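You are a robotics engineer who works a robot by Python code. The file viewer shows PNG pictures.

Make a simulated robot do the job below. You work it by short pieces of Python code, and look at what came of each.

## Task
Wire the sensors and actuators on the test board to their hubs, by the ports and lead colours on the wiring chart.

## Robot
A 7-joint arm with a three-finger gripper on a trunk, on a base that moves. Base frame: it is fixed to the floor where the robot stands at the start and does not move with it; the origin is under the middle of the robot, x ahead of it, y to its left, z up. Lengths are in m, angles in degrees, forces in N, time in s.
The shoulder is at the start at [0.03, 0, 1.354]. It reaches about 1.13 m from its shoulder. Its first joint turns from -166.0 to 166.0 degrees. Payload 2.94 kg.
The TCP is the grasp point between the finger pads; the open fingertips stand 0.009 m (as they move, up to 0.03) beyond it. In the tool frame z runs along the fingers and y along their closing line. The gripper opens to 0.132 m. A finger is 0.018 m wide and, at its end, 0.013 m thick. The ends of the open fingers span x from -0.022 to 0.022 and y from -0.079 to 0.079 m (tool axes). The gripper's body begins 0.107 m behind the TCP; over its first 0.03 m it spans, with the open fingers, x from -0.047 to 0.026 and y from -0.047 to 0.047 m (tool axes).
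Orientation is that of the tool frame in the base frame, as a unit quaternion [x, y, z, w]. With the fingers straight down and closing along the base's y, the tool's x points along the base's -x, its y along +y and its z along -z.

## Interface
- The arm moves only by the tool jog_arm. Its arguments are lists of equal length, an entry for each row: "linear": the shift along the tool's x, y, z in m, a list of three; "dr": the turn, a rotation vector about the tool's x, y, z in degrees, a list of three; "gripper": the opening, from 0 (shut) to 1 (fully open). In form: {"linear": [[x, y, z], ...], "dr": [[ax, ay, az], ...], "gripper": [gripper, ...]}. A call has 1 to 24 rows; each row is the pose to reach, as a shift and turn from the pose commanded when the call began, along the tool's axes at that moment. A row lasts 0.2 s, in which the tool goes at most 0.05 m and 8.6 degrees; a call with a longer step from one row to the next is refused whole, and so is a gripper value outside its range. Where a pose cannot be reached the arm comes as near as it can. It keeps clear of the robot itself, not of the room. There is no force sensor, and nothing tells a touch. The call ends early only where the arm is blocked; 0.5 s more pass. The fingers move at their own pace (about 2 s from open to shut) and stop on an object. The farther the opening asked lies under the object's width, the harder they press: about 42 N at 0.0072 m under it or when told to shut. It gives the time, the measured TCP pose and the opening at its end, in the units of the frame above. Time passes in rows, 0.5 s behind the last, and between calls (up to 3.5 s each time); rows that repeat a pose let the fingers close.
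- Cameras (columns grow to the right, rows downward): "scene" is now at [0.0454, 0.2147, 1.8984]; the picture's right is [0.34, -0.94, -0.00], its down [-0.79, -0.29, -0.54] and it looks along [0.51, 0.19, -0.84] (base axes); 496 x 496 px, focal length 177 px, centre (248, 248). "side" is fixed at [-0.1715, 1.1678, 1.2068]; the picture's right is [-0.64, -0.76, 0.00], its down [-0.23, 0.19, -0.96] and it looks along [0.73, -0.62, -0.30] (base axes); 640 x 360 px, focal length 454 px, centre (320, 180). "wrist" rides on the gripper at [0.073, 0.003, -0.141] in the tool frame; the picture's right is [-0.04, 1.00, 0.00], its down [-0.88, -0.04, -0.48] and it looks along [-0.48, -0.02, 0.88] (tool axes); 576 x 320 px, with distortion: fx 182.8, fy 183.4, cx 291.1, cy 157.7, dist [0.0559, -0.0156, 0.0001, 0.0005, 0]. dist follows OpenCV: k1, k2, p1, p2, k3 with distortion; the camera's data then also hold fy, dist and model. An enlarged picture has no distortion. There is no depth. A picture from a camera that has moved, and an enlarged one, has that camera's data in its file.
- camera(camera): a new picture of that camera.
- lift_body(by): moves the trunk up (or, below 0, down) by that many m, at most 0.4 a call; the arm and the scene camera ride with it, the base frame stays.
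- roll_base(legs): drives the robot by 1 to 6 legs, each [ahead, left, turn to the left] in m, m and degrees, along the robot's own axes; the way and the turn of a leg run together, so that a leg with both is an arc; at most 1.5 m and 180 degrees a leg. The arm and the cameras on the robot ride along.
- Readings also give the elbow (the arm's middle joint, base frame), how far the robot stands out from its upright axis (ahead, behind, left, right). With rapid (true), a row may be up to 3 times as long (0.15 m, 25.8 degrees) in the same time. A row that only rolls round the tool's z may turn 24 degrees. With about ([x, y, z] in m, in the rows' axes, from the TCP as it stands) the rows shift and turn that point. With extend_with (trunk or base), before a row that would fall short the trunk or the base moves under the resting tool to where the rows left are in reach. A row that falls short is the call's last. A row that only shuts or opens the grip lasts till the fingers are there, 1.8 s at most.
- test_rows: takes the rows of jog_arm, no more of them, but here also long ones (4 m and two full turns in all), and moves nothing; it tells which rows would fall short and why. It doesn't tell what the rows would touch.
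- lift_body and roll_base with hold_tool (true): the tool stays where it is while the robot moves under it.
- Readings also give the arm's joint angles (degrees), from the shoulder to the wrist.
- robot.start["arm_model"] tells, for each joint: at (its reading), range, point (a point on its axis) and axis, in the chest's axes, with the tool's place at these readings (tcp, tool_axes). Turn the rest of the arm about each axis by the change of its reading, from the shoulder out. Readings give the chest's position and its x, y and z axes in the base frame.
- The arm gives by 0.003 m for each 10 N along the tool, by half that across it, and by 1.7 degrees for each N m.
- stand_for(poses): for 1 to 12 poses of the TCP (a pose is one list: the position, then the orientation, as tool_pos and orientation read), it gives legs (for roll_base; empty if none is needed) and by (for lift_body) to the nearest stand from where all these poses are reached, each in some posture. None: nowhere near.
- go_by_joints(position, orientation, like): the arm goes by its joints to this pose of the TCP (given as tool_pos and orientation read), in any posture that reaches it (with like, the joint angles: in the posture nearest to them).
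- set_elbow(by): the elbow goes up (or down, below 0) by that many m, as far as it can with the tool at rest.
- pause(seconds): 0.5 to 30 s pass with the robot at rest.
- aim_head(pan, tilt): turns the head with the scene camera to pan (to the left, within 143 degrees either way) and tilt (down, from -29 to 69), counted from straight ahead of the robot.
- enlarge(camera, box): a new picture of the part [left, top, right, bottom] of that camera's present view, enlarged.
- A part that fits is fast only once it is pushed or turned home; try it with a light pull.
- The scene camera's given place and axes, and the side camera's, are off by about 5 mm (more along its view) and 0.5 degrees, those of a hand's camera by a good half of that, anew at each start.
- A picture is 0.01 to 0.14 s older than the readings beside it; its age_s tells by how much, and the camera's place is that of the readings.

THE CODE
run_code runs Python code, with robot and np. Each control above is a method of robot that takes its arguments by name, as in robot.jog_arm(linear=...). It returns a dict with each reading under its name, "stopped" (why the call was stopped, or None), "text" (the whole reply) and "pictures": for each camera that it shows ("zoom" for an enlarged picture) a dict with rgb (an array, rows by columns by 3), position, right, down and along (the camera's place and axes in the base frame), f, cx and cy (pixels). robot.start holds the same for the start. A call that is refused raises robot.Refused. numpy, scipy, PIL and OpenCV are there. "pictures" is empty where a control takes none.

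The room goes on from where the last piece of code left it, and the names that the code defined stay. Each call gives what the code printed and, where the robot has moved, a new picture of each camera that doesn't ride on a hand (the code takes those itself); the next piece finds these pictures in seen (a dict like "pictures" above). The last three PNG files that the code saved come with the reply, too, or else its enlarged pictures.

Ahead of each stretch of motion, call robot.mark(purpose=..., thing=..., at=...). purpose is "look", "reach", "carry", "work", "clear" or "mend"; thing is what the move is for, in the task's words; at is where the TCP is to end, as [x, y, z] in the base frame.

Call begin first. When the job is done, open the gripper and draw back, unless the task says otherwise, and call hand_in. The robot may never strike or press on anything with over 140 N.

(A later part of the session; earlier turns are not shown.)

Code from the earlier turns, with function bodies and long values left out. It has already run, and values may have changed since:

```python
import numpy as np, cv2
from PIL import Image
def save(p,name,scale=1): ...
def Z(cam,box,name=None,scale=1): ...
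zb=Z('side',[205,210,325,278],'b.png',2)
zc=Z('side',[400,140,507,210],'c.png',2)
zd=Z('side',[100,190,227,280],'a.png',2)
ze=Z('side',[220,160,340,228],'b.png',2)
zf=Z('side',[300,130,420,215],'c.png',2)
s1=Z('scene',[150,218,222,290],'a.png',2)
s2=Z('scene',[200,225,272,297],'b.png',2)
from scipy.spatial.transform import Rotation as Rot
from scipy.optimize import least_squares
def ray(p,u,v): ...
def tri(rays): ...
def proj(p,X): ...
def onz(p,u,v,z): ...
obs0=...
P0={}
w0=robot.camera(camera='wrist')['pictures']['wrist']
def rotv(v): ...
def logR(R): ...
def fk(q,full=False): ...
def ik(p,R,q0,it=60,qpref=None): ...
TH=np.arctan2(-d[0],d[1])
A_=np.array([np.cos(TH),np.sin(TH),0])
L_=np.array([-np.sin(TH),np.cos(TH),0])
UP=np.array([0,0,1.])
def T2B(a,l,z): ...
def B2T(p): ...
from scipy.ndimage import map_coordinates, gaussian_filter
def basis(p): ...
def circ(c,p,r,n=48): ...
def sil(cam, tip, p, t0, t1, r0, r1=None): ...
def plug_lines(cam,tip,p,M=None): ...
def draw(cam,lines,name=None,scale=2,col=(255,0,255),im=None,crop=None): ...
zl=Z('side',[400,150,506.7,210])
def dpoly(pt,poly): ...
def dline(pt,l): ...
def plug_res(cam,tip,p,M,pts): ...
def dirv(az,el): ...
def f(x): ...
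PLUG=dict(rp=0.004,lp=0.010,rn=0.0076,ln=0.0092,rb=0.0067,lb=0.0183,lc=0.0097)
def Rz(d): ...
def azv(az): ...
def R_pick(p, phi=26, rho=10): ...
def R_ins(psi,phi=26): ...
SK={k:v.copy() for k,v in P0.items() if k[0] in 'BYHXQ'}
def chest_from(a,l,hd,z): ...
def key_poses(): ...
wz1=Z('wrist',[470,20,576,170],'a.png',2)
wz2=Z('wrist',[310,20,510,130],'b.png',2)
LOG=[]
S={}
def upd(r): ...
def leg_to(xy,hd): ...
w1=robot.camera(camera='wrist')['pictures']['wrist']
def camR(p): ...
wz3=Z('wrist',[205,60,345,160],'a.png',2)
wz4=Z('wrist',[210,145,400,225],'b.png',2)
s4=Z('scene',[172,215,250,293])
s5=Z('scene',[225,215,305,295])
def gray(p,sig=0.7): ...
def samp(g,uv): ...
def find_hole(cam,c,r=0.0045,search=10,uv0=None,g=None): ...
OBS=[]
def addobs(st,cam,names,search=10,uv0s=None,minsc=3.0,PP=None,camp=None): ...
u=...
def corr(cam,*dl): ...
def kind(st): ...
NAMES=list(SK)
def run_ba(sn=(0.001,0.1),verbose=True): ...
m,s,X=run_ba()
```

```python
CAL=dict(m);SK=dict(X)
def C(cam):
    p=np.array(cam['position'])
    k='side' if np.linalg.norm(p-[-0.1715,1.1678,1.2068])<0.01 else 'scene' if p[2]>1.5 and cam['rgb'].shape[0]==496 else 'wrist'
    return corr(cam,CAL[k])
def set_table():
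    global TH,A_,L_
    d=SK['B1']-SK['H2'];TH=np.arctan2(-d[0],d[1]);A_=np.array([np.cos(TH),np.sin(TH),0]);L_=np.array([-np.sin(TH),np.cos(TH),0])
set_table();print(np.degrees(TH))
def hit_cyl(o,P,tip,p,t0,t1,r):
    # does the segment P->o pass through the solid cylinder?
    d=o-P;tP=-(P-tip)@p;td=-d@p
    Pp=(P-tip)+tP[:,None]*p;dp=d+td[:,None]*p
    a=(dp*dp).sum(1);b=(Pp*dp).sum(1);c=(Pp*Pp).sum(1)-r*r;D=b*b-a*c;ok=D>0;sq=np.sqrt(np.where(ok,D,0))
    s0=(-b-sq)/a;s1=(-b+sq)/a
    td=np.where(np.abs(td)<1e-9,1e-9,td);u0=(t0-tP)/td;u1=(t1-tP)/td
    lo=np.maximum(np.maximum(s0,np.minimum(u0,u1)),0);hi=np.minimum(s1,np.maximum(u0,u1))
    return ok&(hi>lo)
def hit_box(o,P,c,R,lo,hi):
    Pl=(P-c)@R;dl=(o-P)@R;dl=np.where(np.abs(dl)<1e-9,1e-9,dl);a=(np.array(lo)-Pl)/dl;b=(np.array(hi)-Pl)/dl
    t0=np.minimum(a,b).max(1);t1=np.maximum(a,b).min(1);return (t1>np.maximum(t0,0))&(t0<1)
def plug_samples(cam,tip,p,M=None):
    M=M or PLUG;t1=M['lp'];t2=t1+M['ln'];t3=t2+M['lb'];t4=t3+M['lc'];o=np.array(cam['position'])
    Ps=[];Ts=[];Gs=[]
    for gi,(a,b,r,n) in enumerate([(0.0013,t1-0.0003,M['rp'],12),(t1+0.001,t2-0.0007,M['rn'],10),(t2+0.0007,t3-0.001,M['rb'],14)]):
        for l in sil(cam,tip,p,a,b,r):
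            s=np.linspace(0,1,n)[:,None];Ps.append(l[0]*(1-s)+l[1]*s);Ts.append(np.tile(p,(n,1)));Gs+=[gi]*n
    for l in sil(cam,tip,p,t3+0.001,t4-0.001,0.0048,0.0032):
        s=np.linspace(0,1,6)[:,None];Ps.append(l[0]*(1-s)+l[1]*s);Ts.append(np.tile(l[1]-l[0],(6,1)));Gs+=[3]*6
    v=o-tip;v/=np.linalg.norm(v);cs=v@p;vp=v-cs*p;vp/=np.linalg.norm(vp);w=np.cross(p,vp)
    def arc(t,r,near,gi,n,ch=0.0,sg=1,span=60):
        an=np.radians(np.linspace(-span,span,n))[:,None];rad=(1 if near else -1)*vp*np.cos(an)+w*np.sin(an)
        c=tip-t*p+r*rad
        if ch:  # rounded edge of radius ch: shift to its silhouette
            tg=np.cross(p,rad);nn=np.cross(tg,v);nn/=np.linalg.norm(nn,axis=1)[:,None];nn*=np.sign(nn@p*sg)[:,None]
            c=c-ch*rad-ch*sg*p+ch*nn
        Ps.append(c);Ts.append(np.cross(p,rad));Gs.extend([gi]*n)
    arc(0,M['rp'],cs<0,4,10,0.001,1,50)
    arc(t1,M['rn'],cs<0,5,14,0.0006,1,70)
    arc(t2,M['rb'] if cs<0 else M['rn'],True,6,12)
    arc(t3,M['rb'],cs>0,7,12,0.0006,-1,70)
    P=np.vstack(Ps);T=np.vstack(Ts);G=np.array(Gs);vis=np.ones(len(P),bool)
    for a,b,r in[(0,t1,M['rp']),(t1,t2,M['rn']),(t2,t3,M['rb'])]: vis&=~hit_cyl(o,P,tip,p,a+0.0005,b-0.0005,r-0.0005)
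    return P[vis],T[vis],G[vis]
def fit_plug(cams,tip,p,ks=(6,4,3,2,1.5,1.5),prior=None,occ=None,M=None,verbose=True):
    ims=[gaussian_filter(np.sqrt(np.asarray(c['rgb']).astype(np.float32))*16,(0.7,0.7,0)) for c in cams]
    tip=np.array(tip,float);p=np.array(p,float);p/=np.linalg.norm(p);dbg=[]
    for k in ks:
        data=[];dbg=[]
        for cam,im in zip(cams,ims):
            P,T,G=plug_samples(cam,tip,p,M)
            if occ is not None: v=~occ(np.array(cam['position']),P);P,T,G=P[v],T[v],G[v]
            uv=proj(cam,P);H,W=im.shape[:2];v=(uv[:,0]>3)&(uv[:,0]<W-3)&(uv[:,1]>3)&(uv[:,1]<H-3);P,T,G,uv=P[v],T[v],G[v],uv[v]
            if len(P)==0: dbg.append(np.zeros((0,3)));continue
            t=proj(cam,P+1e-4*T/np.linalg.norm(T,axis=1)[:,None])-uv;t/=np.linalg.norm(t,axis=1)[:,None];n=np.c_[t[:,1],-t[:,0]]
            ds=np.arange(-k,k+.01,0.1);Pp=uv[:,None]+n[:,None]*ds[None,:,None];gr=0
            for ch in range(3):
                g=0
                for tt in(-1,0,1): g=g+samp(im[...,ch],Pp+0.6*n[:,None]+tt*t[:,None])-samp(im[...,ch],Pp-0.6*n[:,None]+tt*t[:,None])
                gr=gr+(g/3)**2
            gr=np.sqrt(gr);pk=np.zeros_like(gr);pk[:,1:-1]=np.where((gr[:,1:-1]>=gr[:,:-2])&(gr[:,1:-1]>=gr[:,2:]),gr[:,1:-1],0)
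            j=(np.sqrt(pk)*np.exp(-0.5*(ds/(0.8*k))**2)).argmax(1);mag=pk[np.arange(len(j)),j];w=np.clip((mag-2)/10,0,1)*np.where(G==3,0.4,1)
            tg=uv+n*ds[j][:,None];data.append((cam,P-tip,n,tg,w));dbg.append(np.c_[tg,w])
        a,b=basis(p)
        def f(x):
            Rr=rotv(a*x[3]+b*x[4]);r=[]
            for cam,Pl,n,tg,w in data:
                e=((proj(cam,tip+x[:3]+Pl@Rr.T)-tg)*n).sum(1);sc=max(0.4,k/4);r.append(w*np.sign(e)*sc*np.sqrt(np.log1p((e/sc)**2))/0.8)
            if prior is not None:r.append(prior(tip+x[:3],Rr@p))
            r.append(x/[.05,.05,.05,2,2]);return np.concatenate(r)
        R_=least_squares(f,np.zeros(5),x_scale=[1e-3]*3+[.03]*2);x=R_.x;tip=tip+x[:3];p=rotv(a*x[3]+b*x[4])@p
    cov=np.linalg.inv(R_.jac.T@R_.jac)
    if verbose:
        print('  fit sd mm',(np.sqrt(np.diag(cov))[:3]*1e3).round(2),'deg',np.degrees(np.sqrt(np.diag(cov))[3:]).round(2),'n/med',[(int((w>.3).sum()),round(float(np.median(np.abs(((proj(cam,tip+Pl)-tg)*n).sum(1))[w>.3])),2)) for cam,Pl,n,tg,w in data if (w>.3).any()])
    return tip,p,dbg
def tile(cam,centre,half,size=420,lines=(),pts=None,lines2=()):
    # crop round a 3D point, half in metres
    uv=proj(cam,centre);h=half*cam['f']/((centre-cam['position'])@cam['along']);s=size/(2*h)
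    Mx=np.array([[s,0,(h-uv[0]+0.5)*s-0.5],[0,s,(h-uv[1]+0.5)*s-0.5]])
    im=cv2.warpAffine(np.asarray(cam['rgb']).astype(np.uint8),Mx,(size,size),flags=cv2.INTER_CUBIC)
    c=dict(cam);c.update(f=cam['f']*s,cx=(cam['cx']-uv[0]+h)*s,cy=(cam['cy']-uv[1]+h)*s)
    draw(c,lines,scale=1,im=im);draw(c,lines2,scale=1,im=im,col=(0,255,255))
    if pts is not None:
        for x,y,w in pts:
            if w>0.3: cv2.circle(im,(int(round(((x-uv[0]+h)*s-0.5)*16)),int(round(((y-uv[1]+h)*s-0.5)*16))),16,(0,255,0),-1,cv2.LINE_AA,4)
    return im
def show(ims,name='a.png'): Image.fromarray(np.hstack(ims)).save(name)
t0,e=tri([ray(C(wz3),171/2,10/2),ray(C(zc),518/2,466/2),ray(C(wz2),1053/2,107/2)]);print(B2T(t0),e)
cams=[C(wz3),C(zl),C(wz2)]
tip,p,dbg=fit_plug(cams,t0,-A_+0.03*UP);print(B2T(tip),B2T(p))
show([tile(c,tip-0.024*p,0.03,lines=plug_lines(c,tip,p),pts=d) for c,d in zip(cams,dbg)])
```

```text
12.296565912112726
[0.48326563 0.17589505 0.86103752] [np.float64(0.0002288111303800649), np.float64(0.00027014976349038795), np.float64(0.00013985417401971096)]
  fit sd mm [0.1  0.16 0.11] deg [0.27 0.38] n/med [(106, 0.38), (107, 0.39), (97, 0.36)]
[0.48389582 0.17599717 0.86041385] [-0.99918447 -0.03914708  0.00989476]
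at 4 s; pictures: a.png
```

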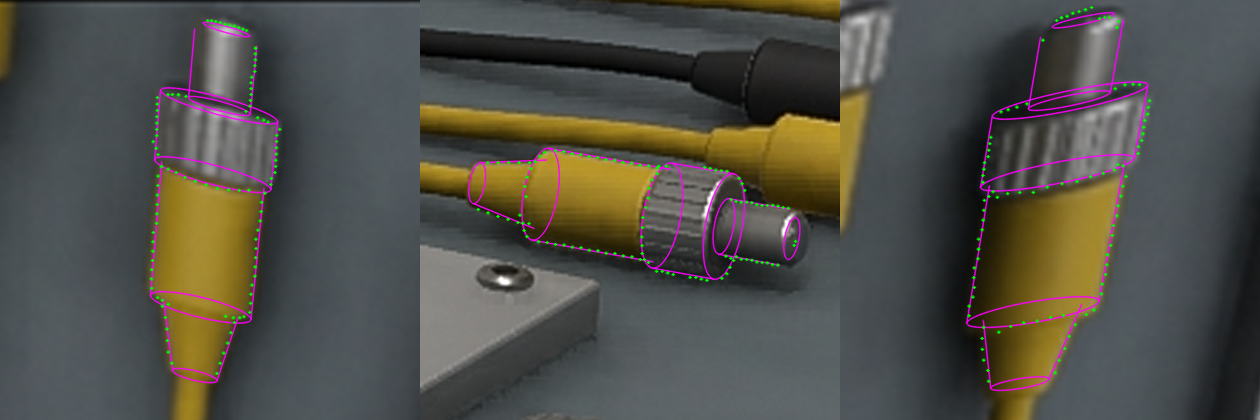

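```python
MT=np.array([0.073,0.003,-0.141]);MR=rotv(np.radians([-21.92,-23.02,90.42]));MLOG=[]
def sync(log=True):
    w=robot.camera(camera='wrist')['pictures']['wrist'];Rc=camR(w);R=Rc@MR.T;p=np.array(w['position'])-R@MT
    if log: MLOG.append((S['R'].T@(w['position']-S['p']),logR(S['R'].T@Rc)))
    S['tp']=p;S['tR']=R;S['wpic']=w;return w
def rows_of(path):
    lin=[(S['cR'].T@(p-S['cp'])).tolist() for p,R in path];dr=[np.degrees(logR(S['cR'].T@R)).tolist() for p,R in path];return lin,dr
def steps(path):
    pp=[(S['cp'],S['cR'])]+list(path)
    return max(np.linalg.norm(a[0]-b[0]) for a,b in zip(pp,pp[1:])),max(np.degrees(np.linalg.norm(logR(a[1].T@b[1]))) for a,b in zip(pp,pp[1:]))
def test(path):
    lin,dr=rows_of(path[:24]);return robot.test_rows(linear=lin,dr=dr,gripper=[1]*len(lin))['text']
def go(path,grip,quiet=False):
    if np.isscalar(grip):grip=[grip]*len(path)
    for i in range(0,len(path),24):
        pa=path[i:i+24];lin,dr=rows_of(pa)
        r=upd(robot.jog_arm(linear=lin,dr=dr,gripper=[float(g) for g in grip[i:i+24]]))
        S['cp'],S['cR']=pa[-1][0].copy(),pa[-1][1].copy();S['g']=grip[i:i+24][-1]
        odd=[l for l in r['text'].split('\n') if l.split(':')[0] not in robot.start]
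        if r['stopped'] or odd: print('STOP',r['stopped'],odd)
        if r['stopped']: break
    sync()
    LOG.append(dict(t=S['t'],cp=S['cp'],cR=S['cR'],tp=S['tp'],tR=S['tR'],p=S['p'],q=S['q'],w=S['w']))
    if not quiet: print('t',S['t'],'w',S['w'],'q',S['q'],'tcp',B2T(S['tp']).round(4),'err mm',(B2T(S['tp']-S['cp'])*1e3).round(1),'deg',B2T(np.degrees(logR(S['tR']@S['cR'].T))).round(2))
    return r
def ease(n): t=np.arange(1,n+1)/n;return t*t*(3-2*t)
def slerp(R0,R1,s): return R0@rotv(logR(R0.T@R1)*s)
def line(p0,R0,p1,R1,n): return [(p0+(p1-p0)*s,slerp(R0,R1,s)) for s in ease(n)]
def bez(P,s):
    P=[np.array(p,float) for p in P]
    while len(P)>1:P=[a*(1-s)+b*s for a,b in zip(P,P[1:])]
    return P[0]
WMAX=0.1322
sync();S['cp'],S['cR']=S['tp'].copy(),S['tR'].copy()
tip1,p1=tip,p
Rg=R_pick(p1);print(B2T(Rg.T).round(2))
G=tip1-0.034*p1
hov=G-Rg[:,2]*0.030+0.0065*Rg[:,0]+0.045*UP
path=[(bez([S['cp'],S['cp']*0.3+hov*0.7+0.05*UP,hov],s),slerp(S['cR'],Rg,s)) for s in ease(12)]
print(steps(path),test(path))
robot.mark(purpose='reach',thing='near plug of the first yellow lead',at=hov.tolist())
go(path,0.024/WMAX)
save(S['wpic'],'a.png',2)
```

```text
[[-0.89 -0.11  0.44]
 [-0.04  0.98  0.17]
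 [-0.45  0.14 -0.88]]
(np.float64(0.03900317566569974), np.float64(4.090249755394651)) every row is in reach
STOP None ["joints allow a turn about the tool's z of: [190.0, -150.0]"]
t 7.8 w 0.0238 q [ 36.7  53.3  25.4  65.9   1.3  63.3 -20.1] tcp [0.5248 0.1712 0.9386] err mm [-0.9 -1.3  4.2] deg [-0.06  0.    0.02]
at 8 s; pictures: scene, side, a.png
```

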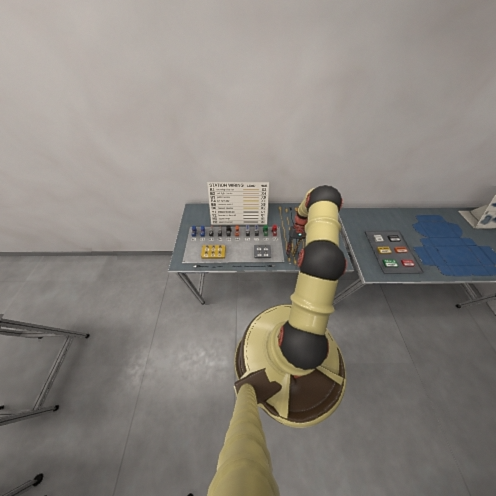

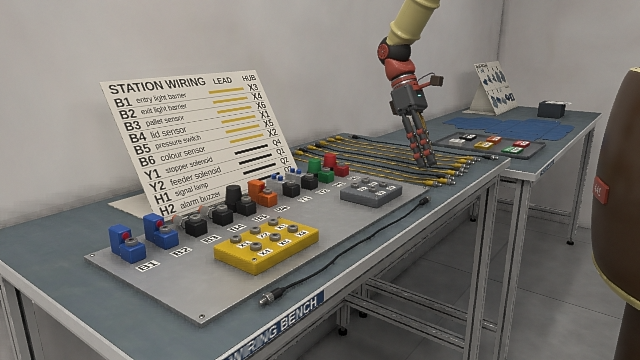

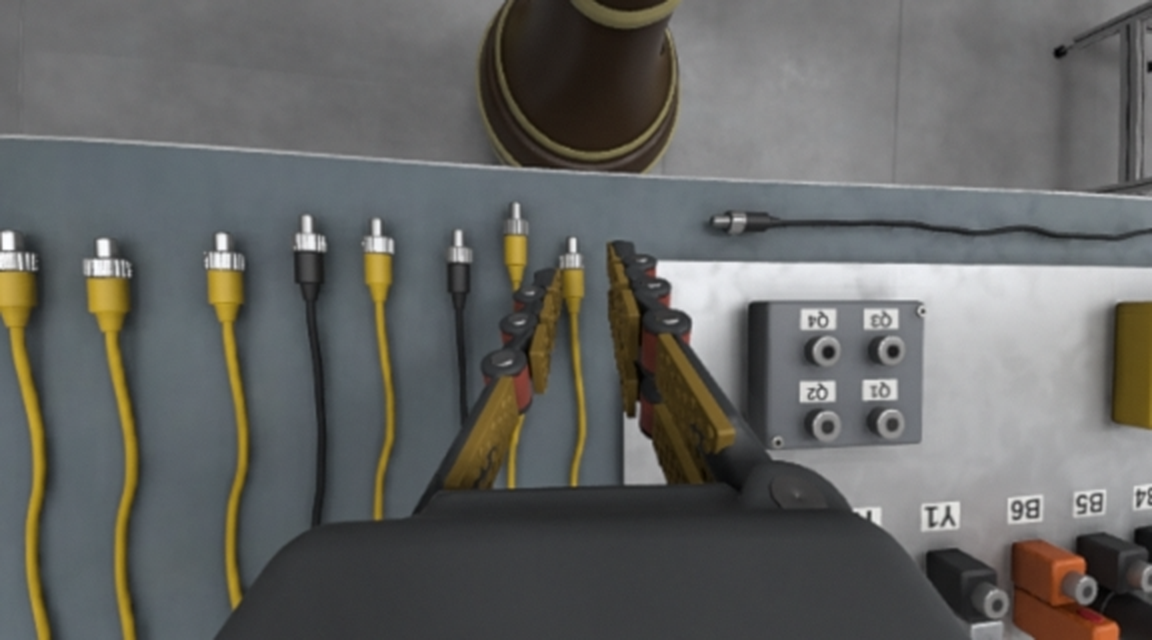

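```python
print(S['r']['text'])
wa=Z('wrist',[240,95,340,175],'a.png',2)
wb=Z('wrist',[370,140,480,230])
wc=Z('wrist',[455,265,576,320])
sa=Z('side',[375,128,482,188],'b.png',2)
sb=Z('side',[365,40,465,150],'c.png',1.5)
addobs('w2',wb,['Q1','Q2','Q3','Q4'],15,camp=C(wb))
addobs('w2',wc,['Y1','B6','B5'],15,camp=C(wc))
m,s,X=run_ba()
print(B2T(X['Q1']),B2T(X['Q2']),B2T(X['Q4']),B2T(X['B1']),B2T(X['B6']))
print(MLOG)
```

```text
clock: 7.8
tool_pos: [0.476, 0.2795, 0.9369]
orientation: [-0.142, 0.96, 0.055, -0.237]
width: 0.0238
joint angles: [36.7, 53.3, 25.4, 65.9, 1.3, 63.3, -20.1]
elbow: [0.3247, 0.2806, 1.4886]
joints allow a turn about the tool's z of: [190.0, -150.0]
trunk travel left (down, up): [-0.418, 0.122]
robot x, y, heading: [-0.1091, 0.2861, 34.3]
stands out: [0.648, 0.288, 0.27, 0.474]
chest position: [-0.1019, 0.2822, 1.3534]
chest axes: [[0.8263, 0.5631, -0.0052], [-0.5631, 0.8264, 0.0024], [0.0057, 0.0009, 1.0]]
head pan, tilt: [-21.9, 56.9]
w2 Q1:8.0/0.14/-0.11 Q2:8.0/0.13/-0.13 Q3:8.9/0.17/-0.18 Q4:8.7/0.11/-0.20
w2 Y1:8.2/0.13/-0.15 B6:7.5/0.17/-0.27 B5:7.4/0.14/-0.16
cost 22.89102597578443 228
side [2.7 1.2 0. ] [-0.31 -0.12  0.12]
scene [ 3.  -4.2  5.8] [-0.05  0.44  0.37]
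wrist [ 0.8  0.7 -6.3] [ 0.03 -0.14 -0.09]
sc0 [ 0.1 -0.4 -0. ] [ 0.01  0.02 -0.  ]
sc1 [0.1 0.1 0.1] [-0.01  0.01  0.03]
w0 [ 0.  -0.7  0.1] [ 0.08 -0.02 -0.04]
w1 [-0.2 -0.1 -1.2] [-0.06 -0.02  0.04]
w2 [0.4 0.9 0.7] [-0.01  0.01 -0.01]
sc0 rms 0.05
side rms 0.04
w0 rms 0.02
w1 rms 0.05
sc1 rms 0.06
w2 rms 0.03
[0.60000635 0.37532317 0.89691087] [0.59996673 0.33119062 0.89690853] [0.55388819 0.33123308 0.89689962] [0.72051852 0.83693508 0.89895302] [0.72030093 0.52652127 0.89895133]
[(array([ 0.07413306,  0.00253102, -0.14065718]), array([-0.38120316, -0.40179535,  1.57823681])), (array([ 0.07335222,  0.00278217, -0.14280844]), array([-0.38109454, -0.4002942 ,  1.57883638]))]
at 8 s; pictures: a.png, b.png, c.png
```

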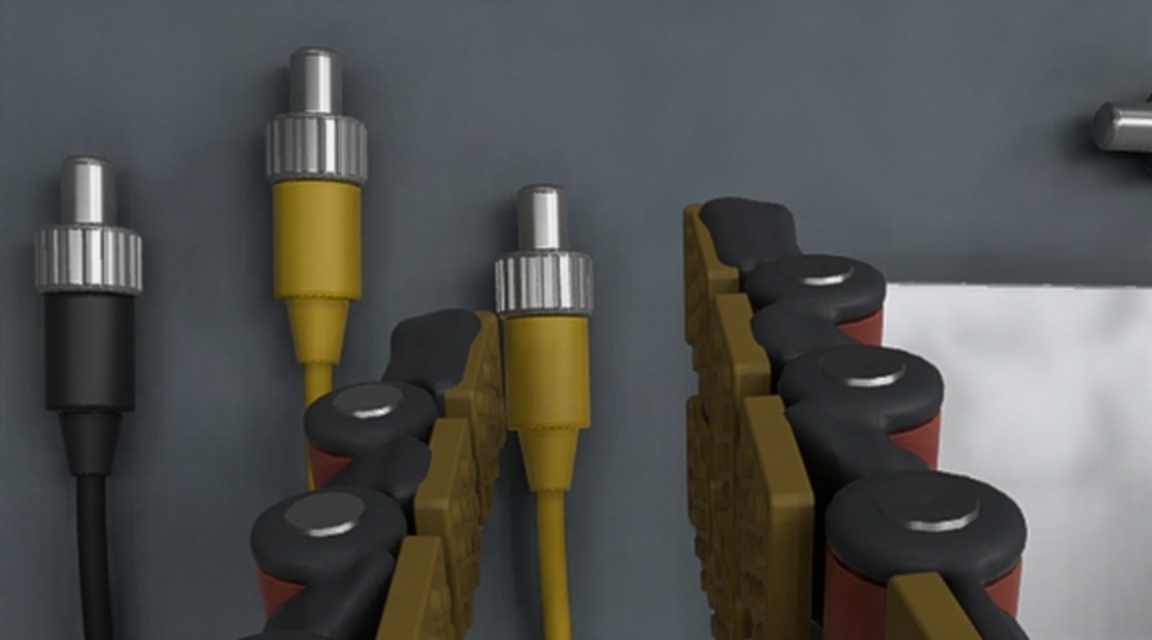

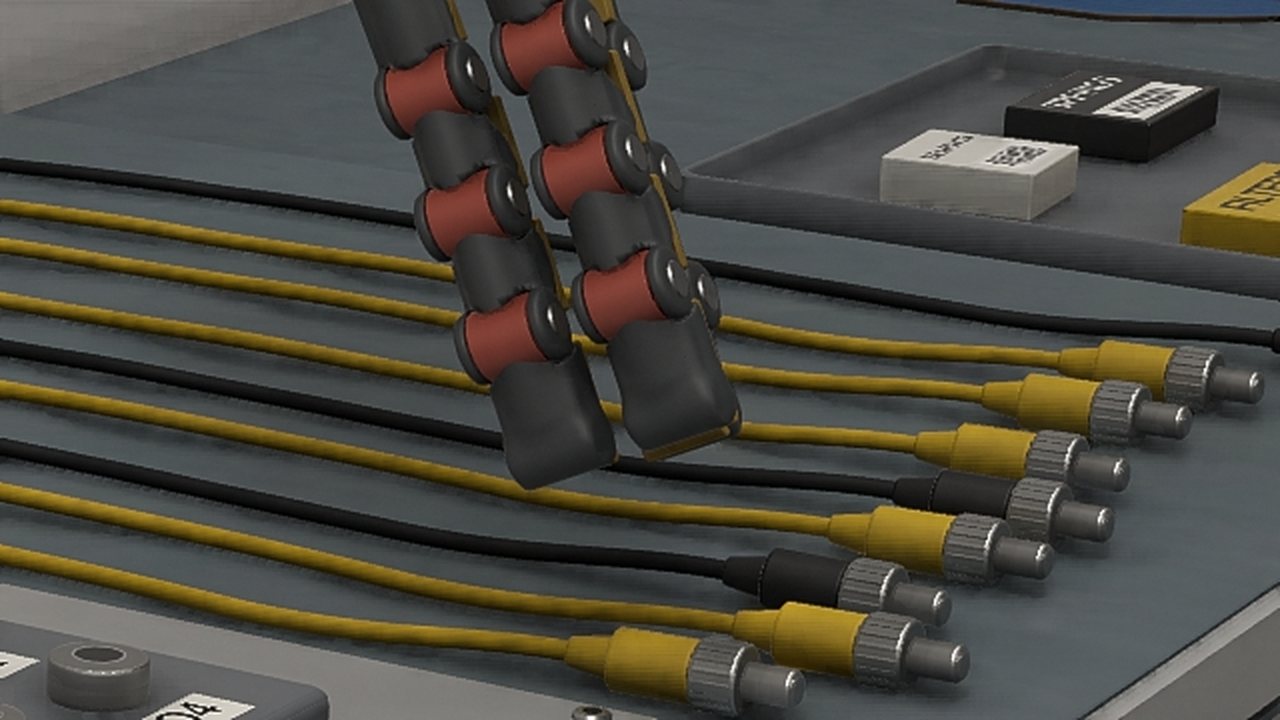

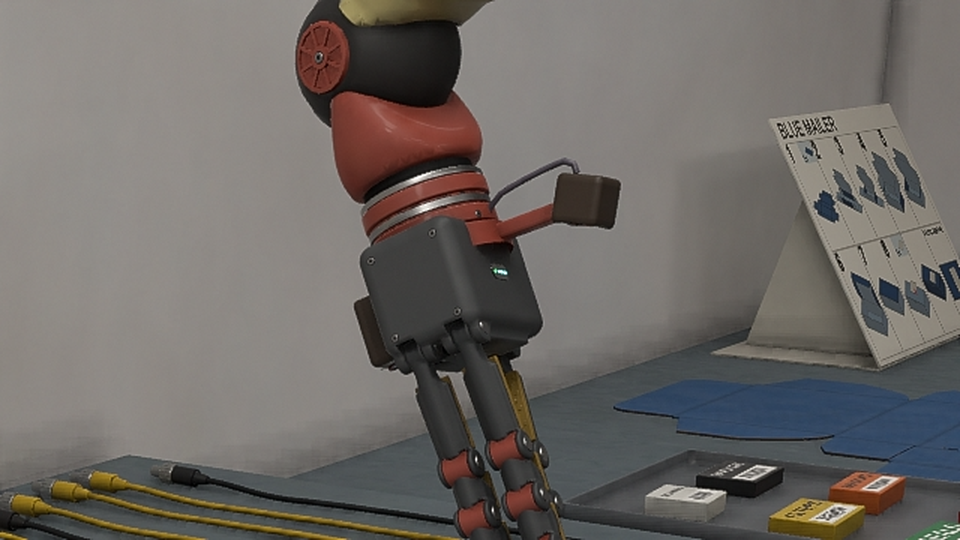

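```python
CAL=dict(m);SK=dict(X);set_table();print(np.degrees(TH))
st2=s['w2']
def Cw(cam,d): return corr(cam,CAL['wrist'],d)
def box_lines(c,R,lo,hi):
    V=np.array([[x,y,z] for x in(lo[0],hi[0]) for y in(lo[1],hi[1]) for z in(lo[2],hi[2])])@R.T+c
    return [V[[0,1,3,2,0]],V[[4,5,7,6,4]],V[[0,4]],V[[1,5]],V[[2,6]],V[[3,7]]]
ZT=0.03
def finger_boxes(w,zt=None,ln=0.022,m=0):
    zt=zt or ZT
    return [([-0.009-m,-w/2-0.013-m,zt-ln],[0.009+m,-w/2+m,zt+m]),([0.004-m,w/2-m,zt-ln],[0.022+m,w/2+0.013+m,zt+m]),([-0.022-m,w/2-m,zt-ln],[-0.004+m,w/2+0.013+m,zt+m])]
def finger_lines(p,R,w,zt=None): return [l for lo,hi in finger_boxes(w,zt) for l in box_lines(p,R,lo,hi)]
cwa=Cw(wa,st2);csa=C(sa)
# tool pose moved with the station correction
def tool_from_cam(cam_corr):
    # cam_corr: true camera pose -> tool pose
    Rc=camR(cam_corr);Rr=Rc@rotv(CAL['wrist'][3:]).T;pr=np.array(cam_corr['position'])-Rr@CAL['wrist'][:3];R=Rr@MR.T;return pr-R@MT,R
tp,tR=tool_from_cam(cwa)
fl=finger_lines(tp,tR,S['w'])
ctr=tp+tR@[0,0,0.022]
show([tile(cwa,ctr,0.035,640,fl),tile(csa,ctr,0.035,640,fl)],'a.png')
# refit plug sizes
def fit_dims(sets):
    pass
t0,e=tri([ray(cwa,541/2,186/2),ray(csa,797/2,687/2)]);print(B2T(t0),e)
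PLUG=dict(rp=0.004,lp=0.0105,rn=0.00775,ln=0.0095,rb=0.00675,lb=0.0185,lc=0.010)
cams=[cwa,C(zl)]
tip1,p1,dbg=fit_plug(cams,t0,p1);print(B2T(tip1),B2T(p1))
show([tile(c,tip1-0.024*p1,0.028,640,lines=plug_lines(c,tip1,p1),pts=d) for c,d in zip(cams,dbg)],'b.png')
```

```text
12.271222335050673
[0.48103139 0.17598433 0.86427867] [np.float64(0.0003785604766534365), np.float64(0.00037856047665338604)]
  fit sd mm [0.05 0.08 0.09] deg [0.24 0.2 ] n/med [(123, 0.3), (115, 0.21)]
[0.48143787 0.17601316 0.86374617] [-0.99934671 -0.03217984  0.0164503 ]
at 8 s; pictures: a.png, b.png
```

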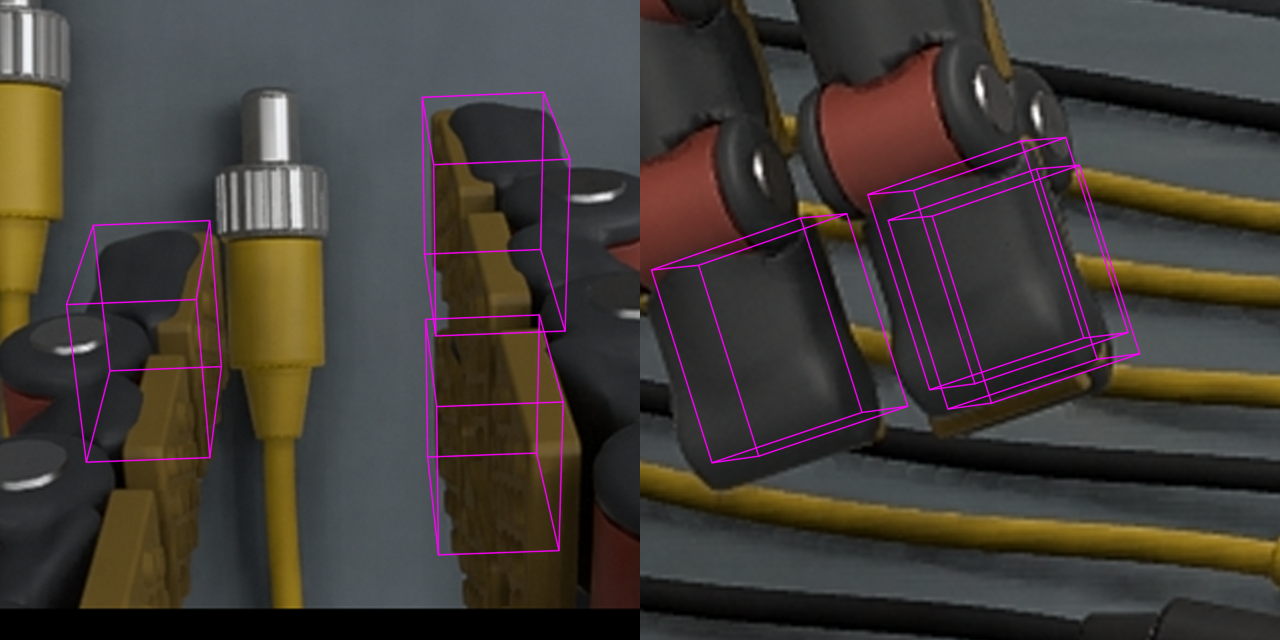

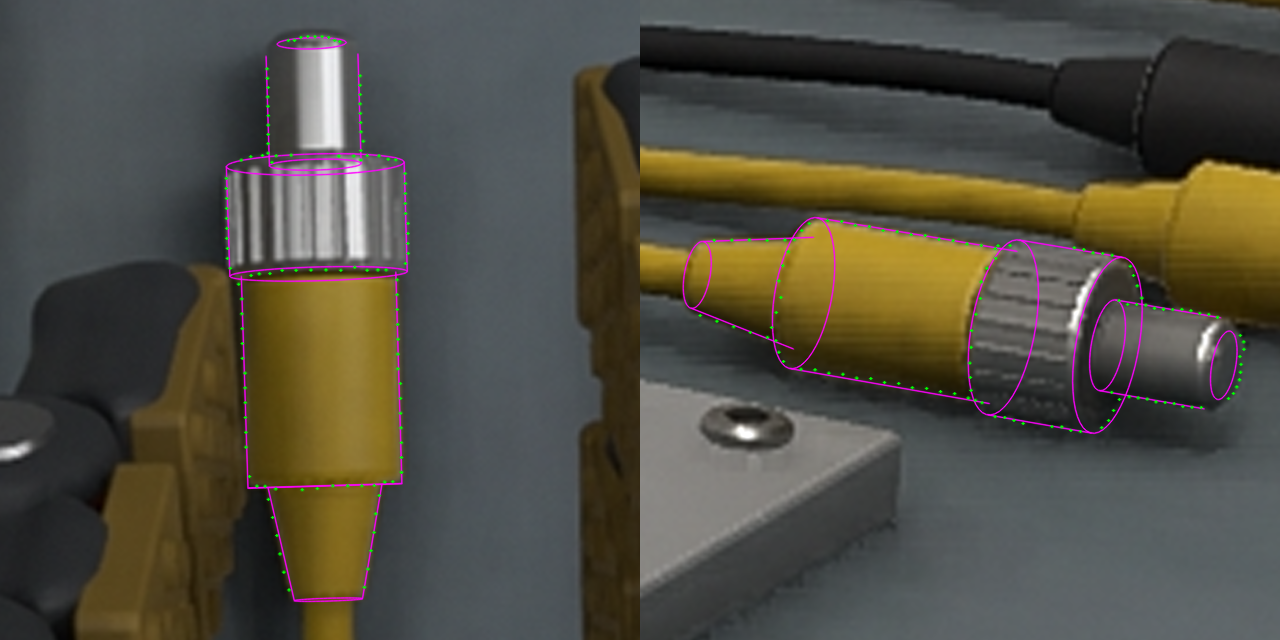

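```python
def untile(cam,centre,half,size,x,y):
    uv=proj(cam,centre);h=half*cam['f']/((centre-cam['position'])@cam['along']);s=size/(2*h);return np.array([uv[0]-h+x/s,uv[1]-h+y/s])
w=S['w']
fp=[(cwa,(433,113),[0.022,w/2,0.029]),(cwa,(215,236),[0.009,-w/2,0.029]),
    (csa,(935-640,437),[-0.009,-w/2-0.001,0.03]),(csa,(1090-640,390),[0.009,-w/2-0.001,0.03]),(csa,(1106-640,357),[0.022,w/2+0.001,0.0295]),(csa,(884-640,438),[-0.004,w/2+0.001,0.0295])]
f=lambda d:np.concatenate([proj(c,tp+tR@(np.array(P)+d))-untile(c,ctr,0.035,640,*xy) for c,xy,P in fp])
R_=least_squares(f,np.zeros(3),x_scale=1e-3);print(R_.x,R_.fun.round(1))
dF=R_.x
fl=finger_lines(tp+tR@dF,tR,S['w'])
show([tile(cwa,ctr,0.035,640,fl),tile(csa,ctr,0.035,640,fl)],'a.png')
# plug sizes by a scan of the edge residuals, three plugs
def edge_stats(cam,tip,p,dbg):
    P,T,G=plug_samples(cam,tip,p)
    if len(P)!=len(dbg): return {}
    uv=proj(cam,P);t=proj(cam,P+1e-4*T/np.linalg.norm(T,axis=1)[:,None])-uv;t/=np.linalg.norm(t,axis=1)[:,None];n=np.c_[t[:,1],-t[:,0]]
    rad=(P-tip)-np.outer((P-tip)@p,p);ref=np.where((G<4)[:,None],rad/np.linalg.norm(rad,axis=1)[:,None],-p)
    dpx=((proj(cam,P+1e-3*ref)-uv)*n).sum(1);e=((dbg[:,:2]-uv)*n).sum(1)/dpx
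    return {g:round(float(np.mean(np.clip(e[(G==g)&(dbg[:,2]>.3)],-.5,.5))),2) for g in range(8) if ((G==g)&(dbg[:,2]>.3)).any()}
for (u,v),(u2,v2) in [((541,186),(797,687)),((316,48),(962,662)),((87,158),(945,605))]:
    t0,e=tri([ray(cwa,u/2,v/2),ray(csa,u2/2,v2/2)]);cams=[cwa,csa]
    t,p,dbg=fit_plug(cams,t0,p1);print(B2T(t).round(4),B2T(p).round(3))
    for c,d in zip(cams,dbg):print('   ',edge_stats(c,t,p,d))
```

```text
[-0.0024097   0.00079523  0.00268787] [-1.7  0.5  1.9 -0.4  0.3  0.4 -1.3 -0.2  0.4  0.7  0.9 -1.3]
  fit sd mm [0.06 0.08 0.1 ] deg [0.26 0.2 ] n/med [(122, 0.29), (108, 0.29)]
[0.4814 0.176  0.8637] [-0.999 -0.032  0.017]
    {0: 0.02, 1: 0.08, 2: 0.05, 3: 0.12, 4: 0.01, 5: -0.06, 6: 0.14, 7: 0.03}
    {}
  fit sd mm [0.06 0.06 0.1 ] deg [0.25 0.17] n/med [(115, 0.2), (119, 0.21)]
[0.4612 0.1402 0.8636] [-1.    -0.004  0.012]
    {0: 0.02, 1: 0.07, 2: -0.01, 3: 0.02, 4: -0.05, 5: -0.08, 6: 0.15, 7: 0.16}
    {0: -0.07, 1: 0.01, 2: -0.06, 3: -0.1, 4: -0.34, 5: 0.15, 6: 0.04, 7: -0.06}
  fit sd mm [0.06 0.08 0.11] deg [0.31 0.23] n/med [(123, 0.49), (103, 0.29)]
[0.479  0.1056 0.8635] [-1.    -0.     0.012]
    {0: 0.04, 1: 0.1, 2: -0.15, 3: -0.16, 4: -0.13, 5: -0.1, 6: 0.24, 7: -0.06}
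    {0: 0.03, 1: 0.06, 2: -0.02, 3: 0.0, 4: -0.38, 5: 0.18, 6: 0.08, 7: -0.09}
at 8 s; pictures: a.png
```

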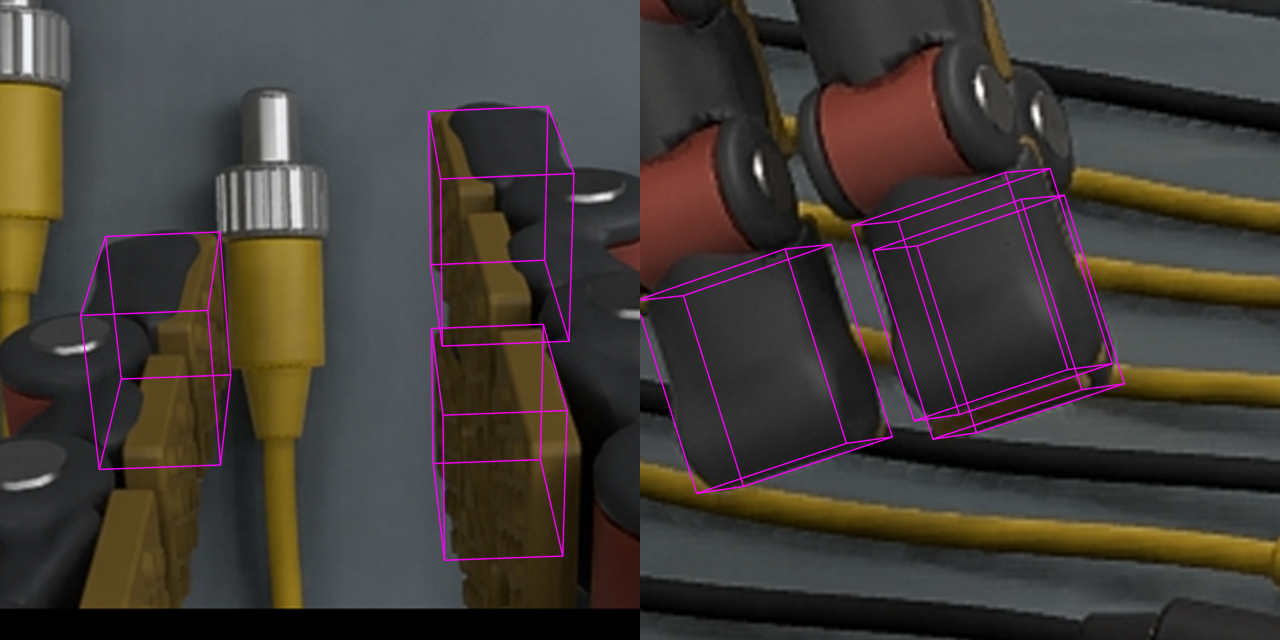

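```python
CT=MT+MR@CAL['wrist'][:3]-dF;CR=MR@rotv(CAL['wrist'][3:]);print('cam in tool',CT)
def ray_raw(u,v):
    K=np.array([[182.8,0,291.1],[0,183.4,157.7],[0,0,1]]);xy=cv2.undistortPoints(np.array([[[u,v]]],float),K,np.array(w0['dist']))[0,0];return CR@np.r_[xy,1]
def onx(u,v,x): d=ray_raw(u,v);return CT+d*(x-CT[0])/d[0]
w2pic=S['wpic']
Image.fromarray(np.vstack([cv2.resize(np.asarray(p['rgb'])[110:270,280:490],None,fx=4,fy=4,interpolation=cv2.INTER_CUBIC) for p in (w1,w2pic)])).save('a.png')
for x in(0.023,0.025):
    print(x,'base',onx(797/2,489/2,x),'open knuckle',onx(912/2,349/2,x),'k24',onx(667/2,318/2,x))
for uv in[(820,266),(862,366),(927,504)]:
    o,d=ray(cwa,uv[0]/2,uv[1]/2);o=tR.T@(o-tp)-dF;d=tR.T@d;print((o+d*(0.024-o[0])/d[0]).round(4))
```

```text
cam in tool [ 0.07776452  0.00307901 -0.14953635]
0.023 base [ 0.023       0.03510728 -0.10955989] open knuckle [ 0.023       0.08101332 -0.07181707] k24 [ 0.023       0.02599172 -0.05205916]
0.025 base [ 0.025       0.03393761 -0.11101983] open knuckle [ 0.025       0.07816716 -0.07465538] k24 [ 0.025       0.02515495 -0.05561903]
[0.024  0.0251 0.0001]
[ 0.024   0.0252 -0.0267]
[ 0.024   0.0259 -0.0527]
at 8 s; pictures: a.png
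```

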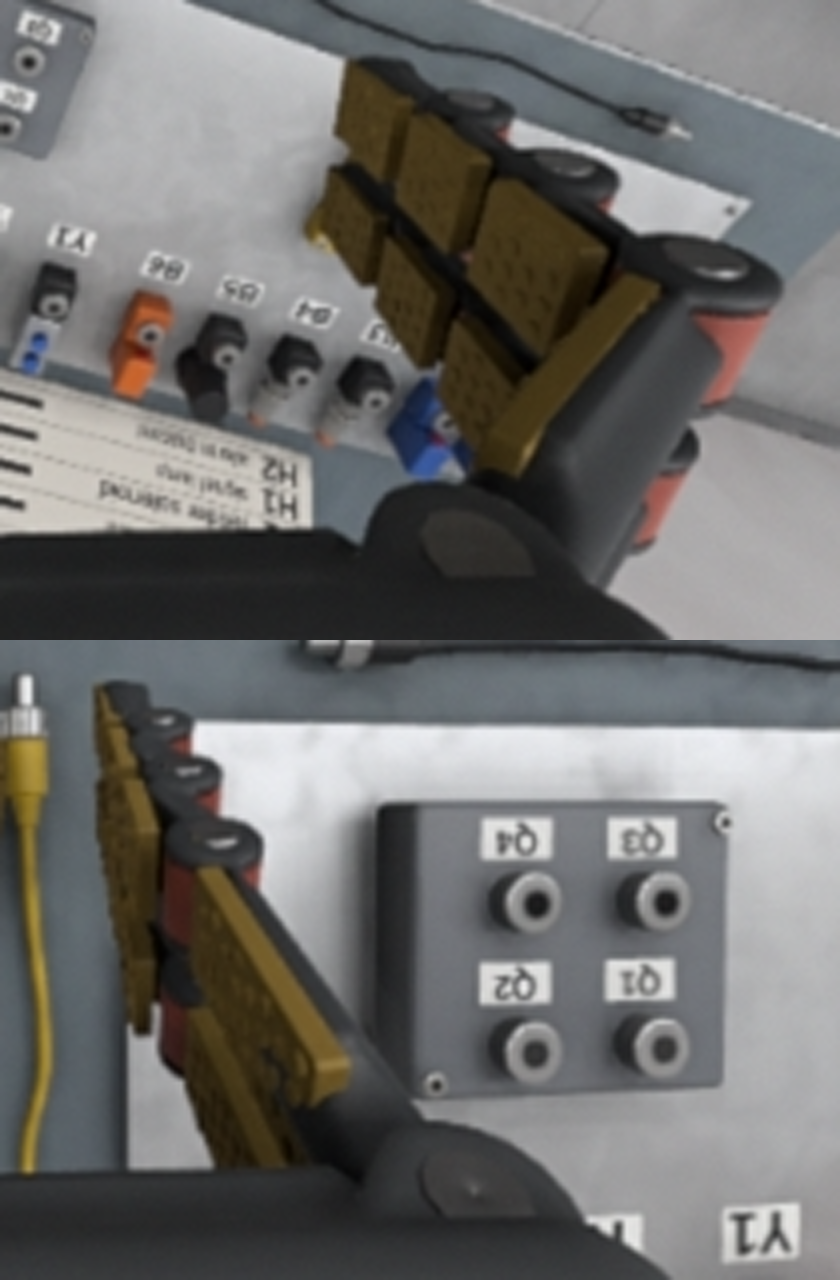

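```python
def corr(cam,*dl):
    c=dict(cam);R=camR(cam);p=np.array(cam['position'],float)
    for d in dl:
        p=p+R@d[:3];R=R@rotv(d[3:6])
        if len(d)>6: c['f']=c['f']*(1+d[6])
    c.update(position=p,right=R[:,0],down=R[:,1],along=R[:,2]);return c
def run_ba(sn=(0.001,0.1),verbose=True,fs=0.01,grid=False):
    sts=sorted({o[0] for o in OBS if o[0]!='side'});nL=len(NAMES)
    groups={}
    for st,cam,k,uv in OBS: groups.setdefault((st,id(cam)),[st,cam,[],[]]);g=groups[(st,id(cam))];g[2].append(NAMES.index(k));g[3].append(uv)
    X0=np.array([SK[k] for k in NAMES])
    def un(x): return dict(side=x[:7],scene=x[7:14],wrist=x[14:21]),{s:x[21+6*i:27+6*i] for i,s in enumerate(sts)},X0+x[21+6*len(sts):].reshape(-1,3)
    dev=[i for i,k in enumerate(NAMES) if k[0] in 'BYH'];hub=[i for i,k in enumerate(NAMES) if k[0] in 'XQ'];ix=NAMES.index
    def f(x,parts=False):
        m,s,X=un(x);r=[];pr={}
        for st,cam,idx,uv in groups.values():
            c=corr(cam,m[kind(st)],*([s[st]] if st in s else []));e=(proj(c,X[idx])-np.array(uv));r.append(e.ravel()/0.1);pr.setdefault(st,[]).append(e)
        if parts:return pr
        rd=np.radians
        r+=[m['side']/[.004,.004,.012,rd(.4),rd(.4),rd(.4),fs],m['scene']/[.004,.004,.012,rd(.4),rd(.4),rd(.4),fs],m['wrist']/[.002,.002,.007,rd(.25),rd(.25),rd(.25),fs]]
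        r+=[v/np.r_[[sn[0]]*3,[rd(sn[1])]*3] for v in s.values()]
        r+=[(X[dev,2]-X[dev,2].mean())/3e-5,(X[hub,2]-X[hub,2].mean())/3e-5]
        if grid: r.append([(np.linalg.norm(X[ix('B1')]-X[ix('B6')])-0.310)/1e-4])
        return np.concatenate(r)
    x0=np.zeros(21+6*len(sts)+3*nL)
    R_=least_squares(f,x0,x_scale=1e-3);m,s,X=un(R_.x)
    if verbose:
        print('cost',2*R_.cost,len(R_.fun))
        for k,v in list(m.items())+list(s.items())[-6:]:print(k,(v[:3]*1e3).round(1),np.degrees(v[3:6]).round(2),v[6:].round(4))
        print({k:np.sqrt((np.vstack(v)**2).mean()).round(2).item() for k,v in f(R_.x,True).items()})
    return m,s,dict(zip(NAMES,X))
m2,s2_,X2=run_ba();print(np.linalg.norm(X2['B1']-X2['B6']),X2['B1'][2],X2['X1'][2])
m3,s3_,X3=run_ba(fs=1e-5);print(np.linalg.norm(X3['B1']-X3['B6']),X3['B1'][2],X3['X1'][2])
```

```text
cost 43.980733488452806 231
side [3.2 0.1 0.6] [-0.3  -0.09  0.12] [0.]
scene [ 3.7 -4.5  1.2] [-0.07  0.42  0.39] [0.0037]
wrist [ 0.8  0.1 -6.7] [ 0.03 -0.16 -0.06] [-0.0019]
sc0 [ 0.2 -0.5  0.1] [-0.01  0.01 -0.  ] []
sc1 [ 0.1  0.3 -0. ] [0.   0.02 0.03] []
w0 [ 0.  -0.6  0.1] [ 0.11 -0.02 -0.02] []
w1 [-0.3  0.  -0.9] [-0.08 -0.02  0.03] []
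w2 [0.4 0.6 0.6] [-0.02  0.02 -0.02] []
{'sc0': 0.05, 'side': 0.04, 'w0': 0.01, 'w1': 0.04, 'sc1': 0.06, 'w2': 0.02}
0.3100954795861494 0.9002333493772854 0.8981944289628814
cost 45.44711036926675 231
side [ 3.  -0.   0.1] [-0.31 -0.1   0.12] [-0.]
scene [ 3.3 -4.9  5. ] [-0.08  0.44  0.39] [0.]
wrist [ 0.7  0.4 -7.4] [ 0.02 -0.14 -0.07] [-0.]
sc0 [ 0.1 -0.5 -0.1] [-0.    0.02 -0.  ] []
sc1 [0.1 0.2 0.1] [-0.    0.01  0.03] []
w0 [ 0.  -0.6  0.2] [ 0.09 -0.02 -0.03] []
w1 [-0.3  0.1 -1.2] [-0.08 -0.02  0.04] []
w2 [0.4 0.7 0.8] [-0.01  0.02 -0.02] []
{'sc0': 0.05, 'side': 0.04, 'w0': 0.01, 'w1': 0.04, 'sc1': 0.06, 'w2': 0.02}
0.3102649434590287 0.9002026173120479 0.898163573113026
at 8 s; pictures: none, as the robot has not moved
```

```python
m,s,X=run_ba(fs=1e-5,grid=True,verbose=False);CAL=dict(m);SK=dict(X);set_table()
cwa_old,csa_old=cwa,csa
fpo=[(c is cwa_old,untile(c,ctr,0.035,640,*xy),P) for c,xy,P in fp]
cwa=Cw(wa,s['w2']);csa=C(sa);tp,tR=tool_from_cam(cwa)
f=lambda d:np.concatenate([proj(cwa if iw else csa,tp+tR@(np.array(P)+d))-uv for iw,uv,P in fpo])
dF=least_squares(f,np.zeros(3),x_scale=1e-3).x;CT=MT+MR@CAL['wrist'][:3]-dF;CR=MR@rotv(CAL['wrist'][3:6]);print(dF,CT)
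def tool_of(cam): R=camR(cam)@CR.T;return np.array(cam['position'])-R@CT,R
def zt_of(w): return 0.030+np.sqrt(0.0578**2-(w/2-0.021)**2)-0.0571
def finger_boxes(w,zt=None,ln=0.022,m=0):
    zt=zt or zt_of(w)
    return [([-0.009-m,-w/2-0.013-m,zt-ln],[0.009+m,-w/2+m,zt+m]),([0.004-m,w/2-m,zt-ln],[0.022+m,w/2+0.013+m,zt+m]),([-0.022-m,w/2-m,zt-ln],[-0.004+m,w/2+0.013+m,zt+m])]
PLUG=dict(rp=0.004,lp=0.0106,rn=0.0078,ln=0.0096,rb=0.00675,lb=0.0184,lc=0.010)
tip1,p1,dbg=fit_plug([cwa,csa],tip1+0.001*UP,p1);print(B2T(tip1),B2T(p1))
ZTAB=tip1[2]-0.015*p1[2]-0.0078;print('table',ZTAB)
def grasp_pose(tip,p,phi=26,rho=10,t0=0.0345,d13=0.003):
    R=R_pick(p,phi,rho);f=np.radians(phi);pt=np.array([np.cos(f),0,np.sin(f)]);nt=np.array([-np.sin(f),0,np.cos(f)])
    tip_t=np.array([-0.009,0,zt_of(0.0145)])-d13*nt+t0*pt
    return tip-R@tip_t,R,tip_t,pt
def low_corners(p,R,w):
    return [min(((np.array([[x,y,hi[2]] for x in(lo[0],hi[0]) for y in(lo[1],hi[1])])@R.T+p)[:,2])) for lo,hi in finger_boxes(w)]
S['cp'],S['cR']=tool_of(cwa)
gp,gR,tip_t,pt=grasp_pose(tip1,p1);print('tip in tool',tip_t,'move',B2T(gp-S['cp']))
for w in(0.024,0.0145): print(w,((np.array(low_corners(gp,gR,w))-ZTAB)*1e3).round(1))
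path=[(bez([S['cp'],gp+0.03*UP,gp+0.015*UP,gp+0.001*UP],s_),slerp(S['cR'],gR,min(1,1.5*s_))) for s_ in ease(6)]+[(gp+0.0005*UP,gR),(gp,gR),(gp,gR)]
robot.mark(purpose='reach',thing='near plug of the first yellow lead',at=gp.tolist())
go(path,[0.024/WMAX]*6+[0,0,0])
wa=Z('wrist',[240,95,340,175],'a.png',2);sa=Z('side',[375,140,482,200],'b.png',2)
```

```text
Traceback (most recent call last):
  File "code23", line 5, in <module>
    cwa=Cw(wa,s['w2']);csa=C(sa);tp,tR=tool_from_cam(cwa)
                                       ~~~~~~~~~~~~~^^^^^
  File "code19", line 17, in tool_from_cam
    Rc=camR(cam_corr);Rr=Rc@rotv(CAL['wrist'][3:]).T;pr=np.array(cam_corr['position'])-Rr@CAL['wrist'][:3];R=Rr@MR.T;return pr-R@MT,R
                            ~~~~^^^^^^^^^^^^^^^^^^
  File "code7", line 9, in rotv
    return cv2.Rodrigues(np.asarray(v,float).reshape(3,1))[0]
                         ~~~~~~~~~~~~~~~~~~~~~~~~~~~^^^^^
ValueError: cannot reshape array of size 4 into shape (3,1)
at 8 s; pictures: none, as the robot has not moved
```

```python
def tool_from_cam(cam_corr):
    Rc=camR(cam_corr);Rr=Rc@rotv(CAL['wrist'][3:6]).T;pr=np.array(cam_corr['position'])-Rr@CAL['wrist'][:3];R=Rr@MR.T;return pr-R@MT,R
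tp,tR=tool_from_cam(cwa)
f=lambda d:np.concatenate([proj(cwa if iw else csa,tp+tR@(np.array(P)+d))-uv for iw,uv,P in fpo])
dF=least_squares(f,np.zeros(3),x_scale=1e-3).x;CT=MT+MR@CAL['wrist'][:3]-dF;CR=MR@rotv(CAL['wrist'][3:6]);print(dF,CT)
def tool_of(cam): R=camR(cam)@CR.T;return np.array(cam['position'])-R@CT,R
def zt_of(w): return 0.030+np.sqrt(0.0578**2-(w/2-0.021)**2)-0.0571
def finger_boxes(w,zt=None,ln=0.022,m=0):
    zt=zt or zt_of(w)
    return [([-0.009-m,-w/2-0.013-m,zt-ln],[0.009+m,-w/2+m,zt+m]),([0.004-m,w/2-m,zt-ln],[0.022+m,w/2+0.013+m,zt+m]),([-0.022-m,w/2-m,zt-ln],[-0.004+m,w/2+0.013+m,zt+m])]
PLUG=dict(rp=0.004,lp=0.0106,rn=0.0078,ln=0.0096,rb=0.00675,lb=0.0184,lc=0.010)
tip1,p1,dbg=fit_plug([cwa,csa],tip1+0.001*UP,p1);print(B2T(tip1),B2T(p1))
ZTAB=tip1[2]-0.015*p1[2]-0.0078;print('table',ZTAB)
def grasp_pose(tip,p,phi=26,rho=10,t0=0.0345,d13=0.003):
    R=R_pick(p,phi,rho);f=np.radians(phi);pt=np.array([np.cos(f),0,np.sin(f)]);nt=np.array([-np.sin(f),0,np.cos(f)])
    tip_t=np.array([-0.009,0,zt_of(0.0145)])-d13*nt+t0*pt
    return tip-R@tip_t,R,tip_t,pt
def low_corners(p,R,w):
    return [min(((np.array([[x,y,hi[2]] for x in(lo[0],hi[0]) for y in(lo[1],hi[1])])@R.T+p)[:,2])) for lo,hi in finger_boxes(w)]
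S['cp'],S['cR']=tool_of(cwa)
gp,gR,tip_t,pt=grasp_pose(tip1,p1);print('tip in tool',tip_t,'move',B2T(gp-S['cp']))
for w in(0.024,0.0145): print(w,((np.array(low_corners(gp,gR,w))-ZTAB)*1e3).round(1))
assert np.linalg.norm(dF)<0.005 and abs(ZTAB-0.857)<0.003
path=[(bez([S['cp'],gp+0.03*UP,gp+0.015*UP,gp+0.001*UP],s_),slerp(S['cR'],gR,min(1,1.5*s_))) for s_ in ease(6)]+[(gp+0.0005*UP,gR),(gp,gR),(gp,gR)]
robot.mark(purpose='reach',thing='near plug of the first yellow lead',at=gp.tolist())
go(path,[0.024/WMAX]*6+[0,0,0])
wa=Z('wrist',[240,95,340,175],'a.png',2);sa=Z('side',[375,140,482,200],'b.png',2)
```

```text
[-0.00120554  0.00089097  0.00153305] [ 0.07759946  0.00307881 -0.14916276]
  fit sd mm [0.05 0.08 0.1 ] deg [0.25 0.2 ] n/med [(121, 0.2), (107, 0.31)]
[0.48047828 0.17610853 0.86531041] [-0.99938035 -0.03109294  0.01649668]
table 0.8572629625115156
tip in tool [0.02332351 0.         0.04146812] move [-0.00549908 -0.00074939 -0.0448904 ]
0.024 [-0.7 11.6 -0. ]
0.0145 [ 1.  11.6 -0. ]
STOP None ["joints allow a turn about the tool's z of: [190.0, -150.0]"]
t 10.7 w 0.0131 q [ 37.1  58.4  25.5  62.6   1.7  62.  -20.5] tcp [0.5201 0.1718 0.892 ] err mm [-0.1 -0.8  0.7] deg [0.61 0.18 0.18]
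at 11 s; pictures: scene, side, a.png, b.png
```

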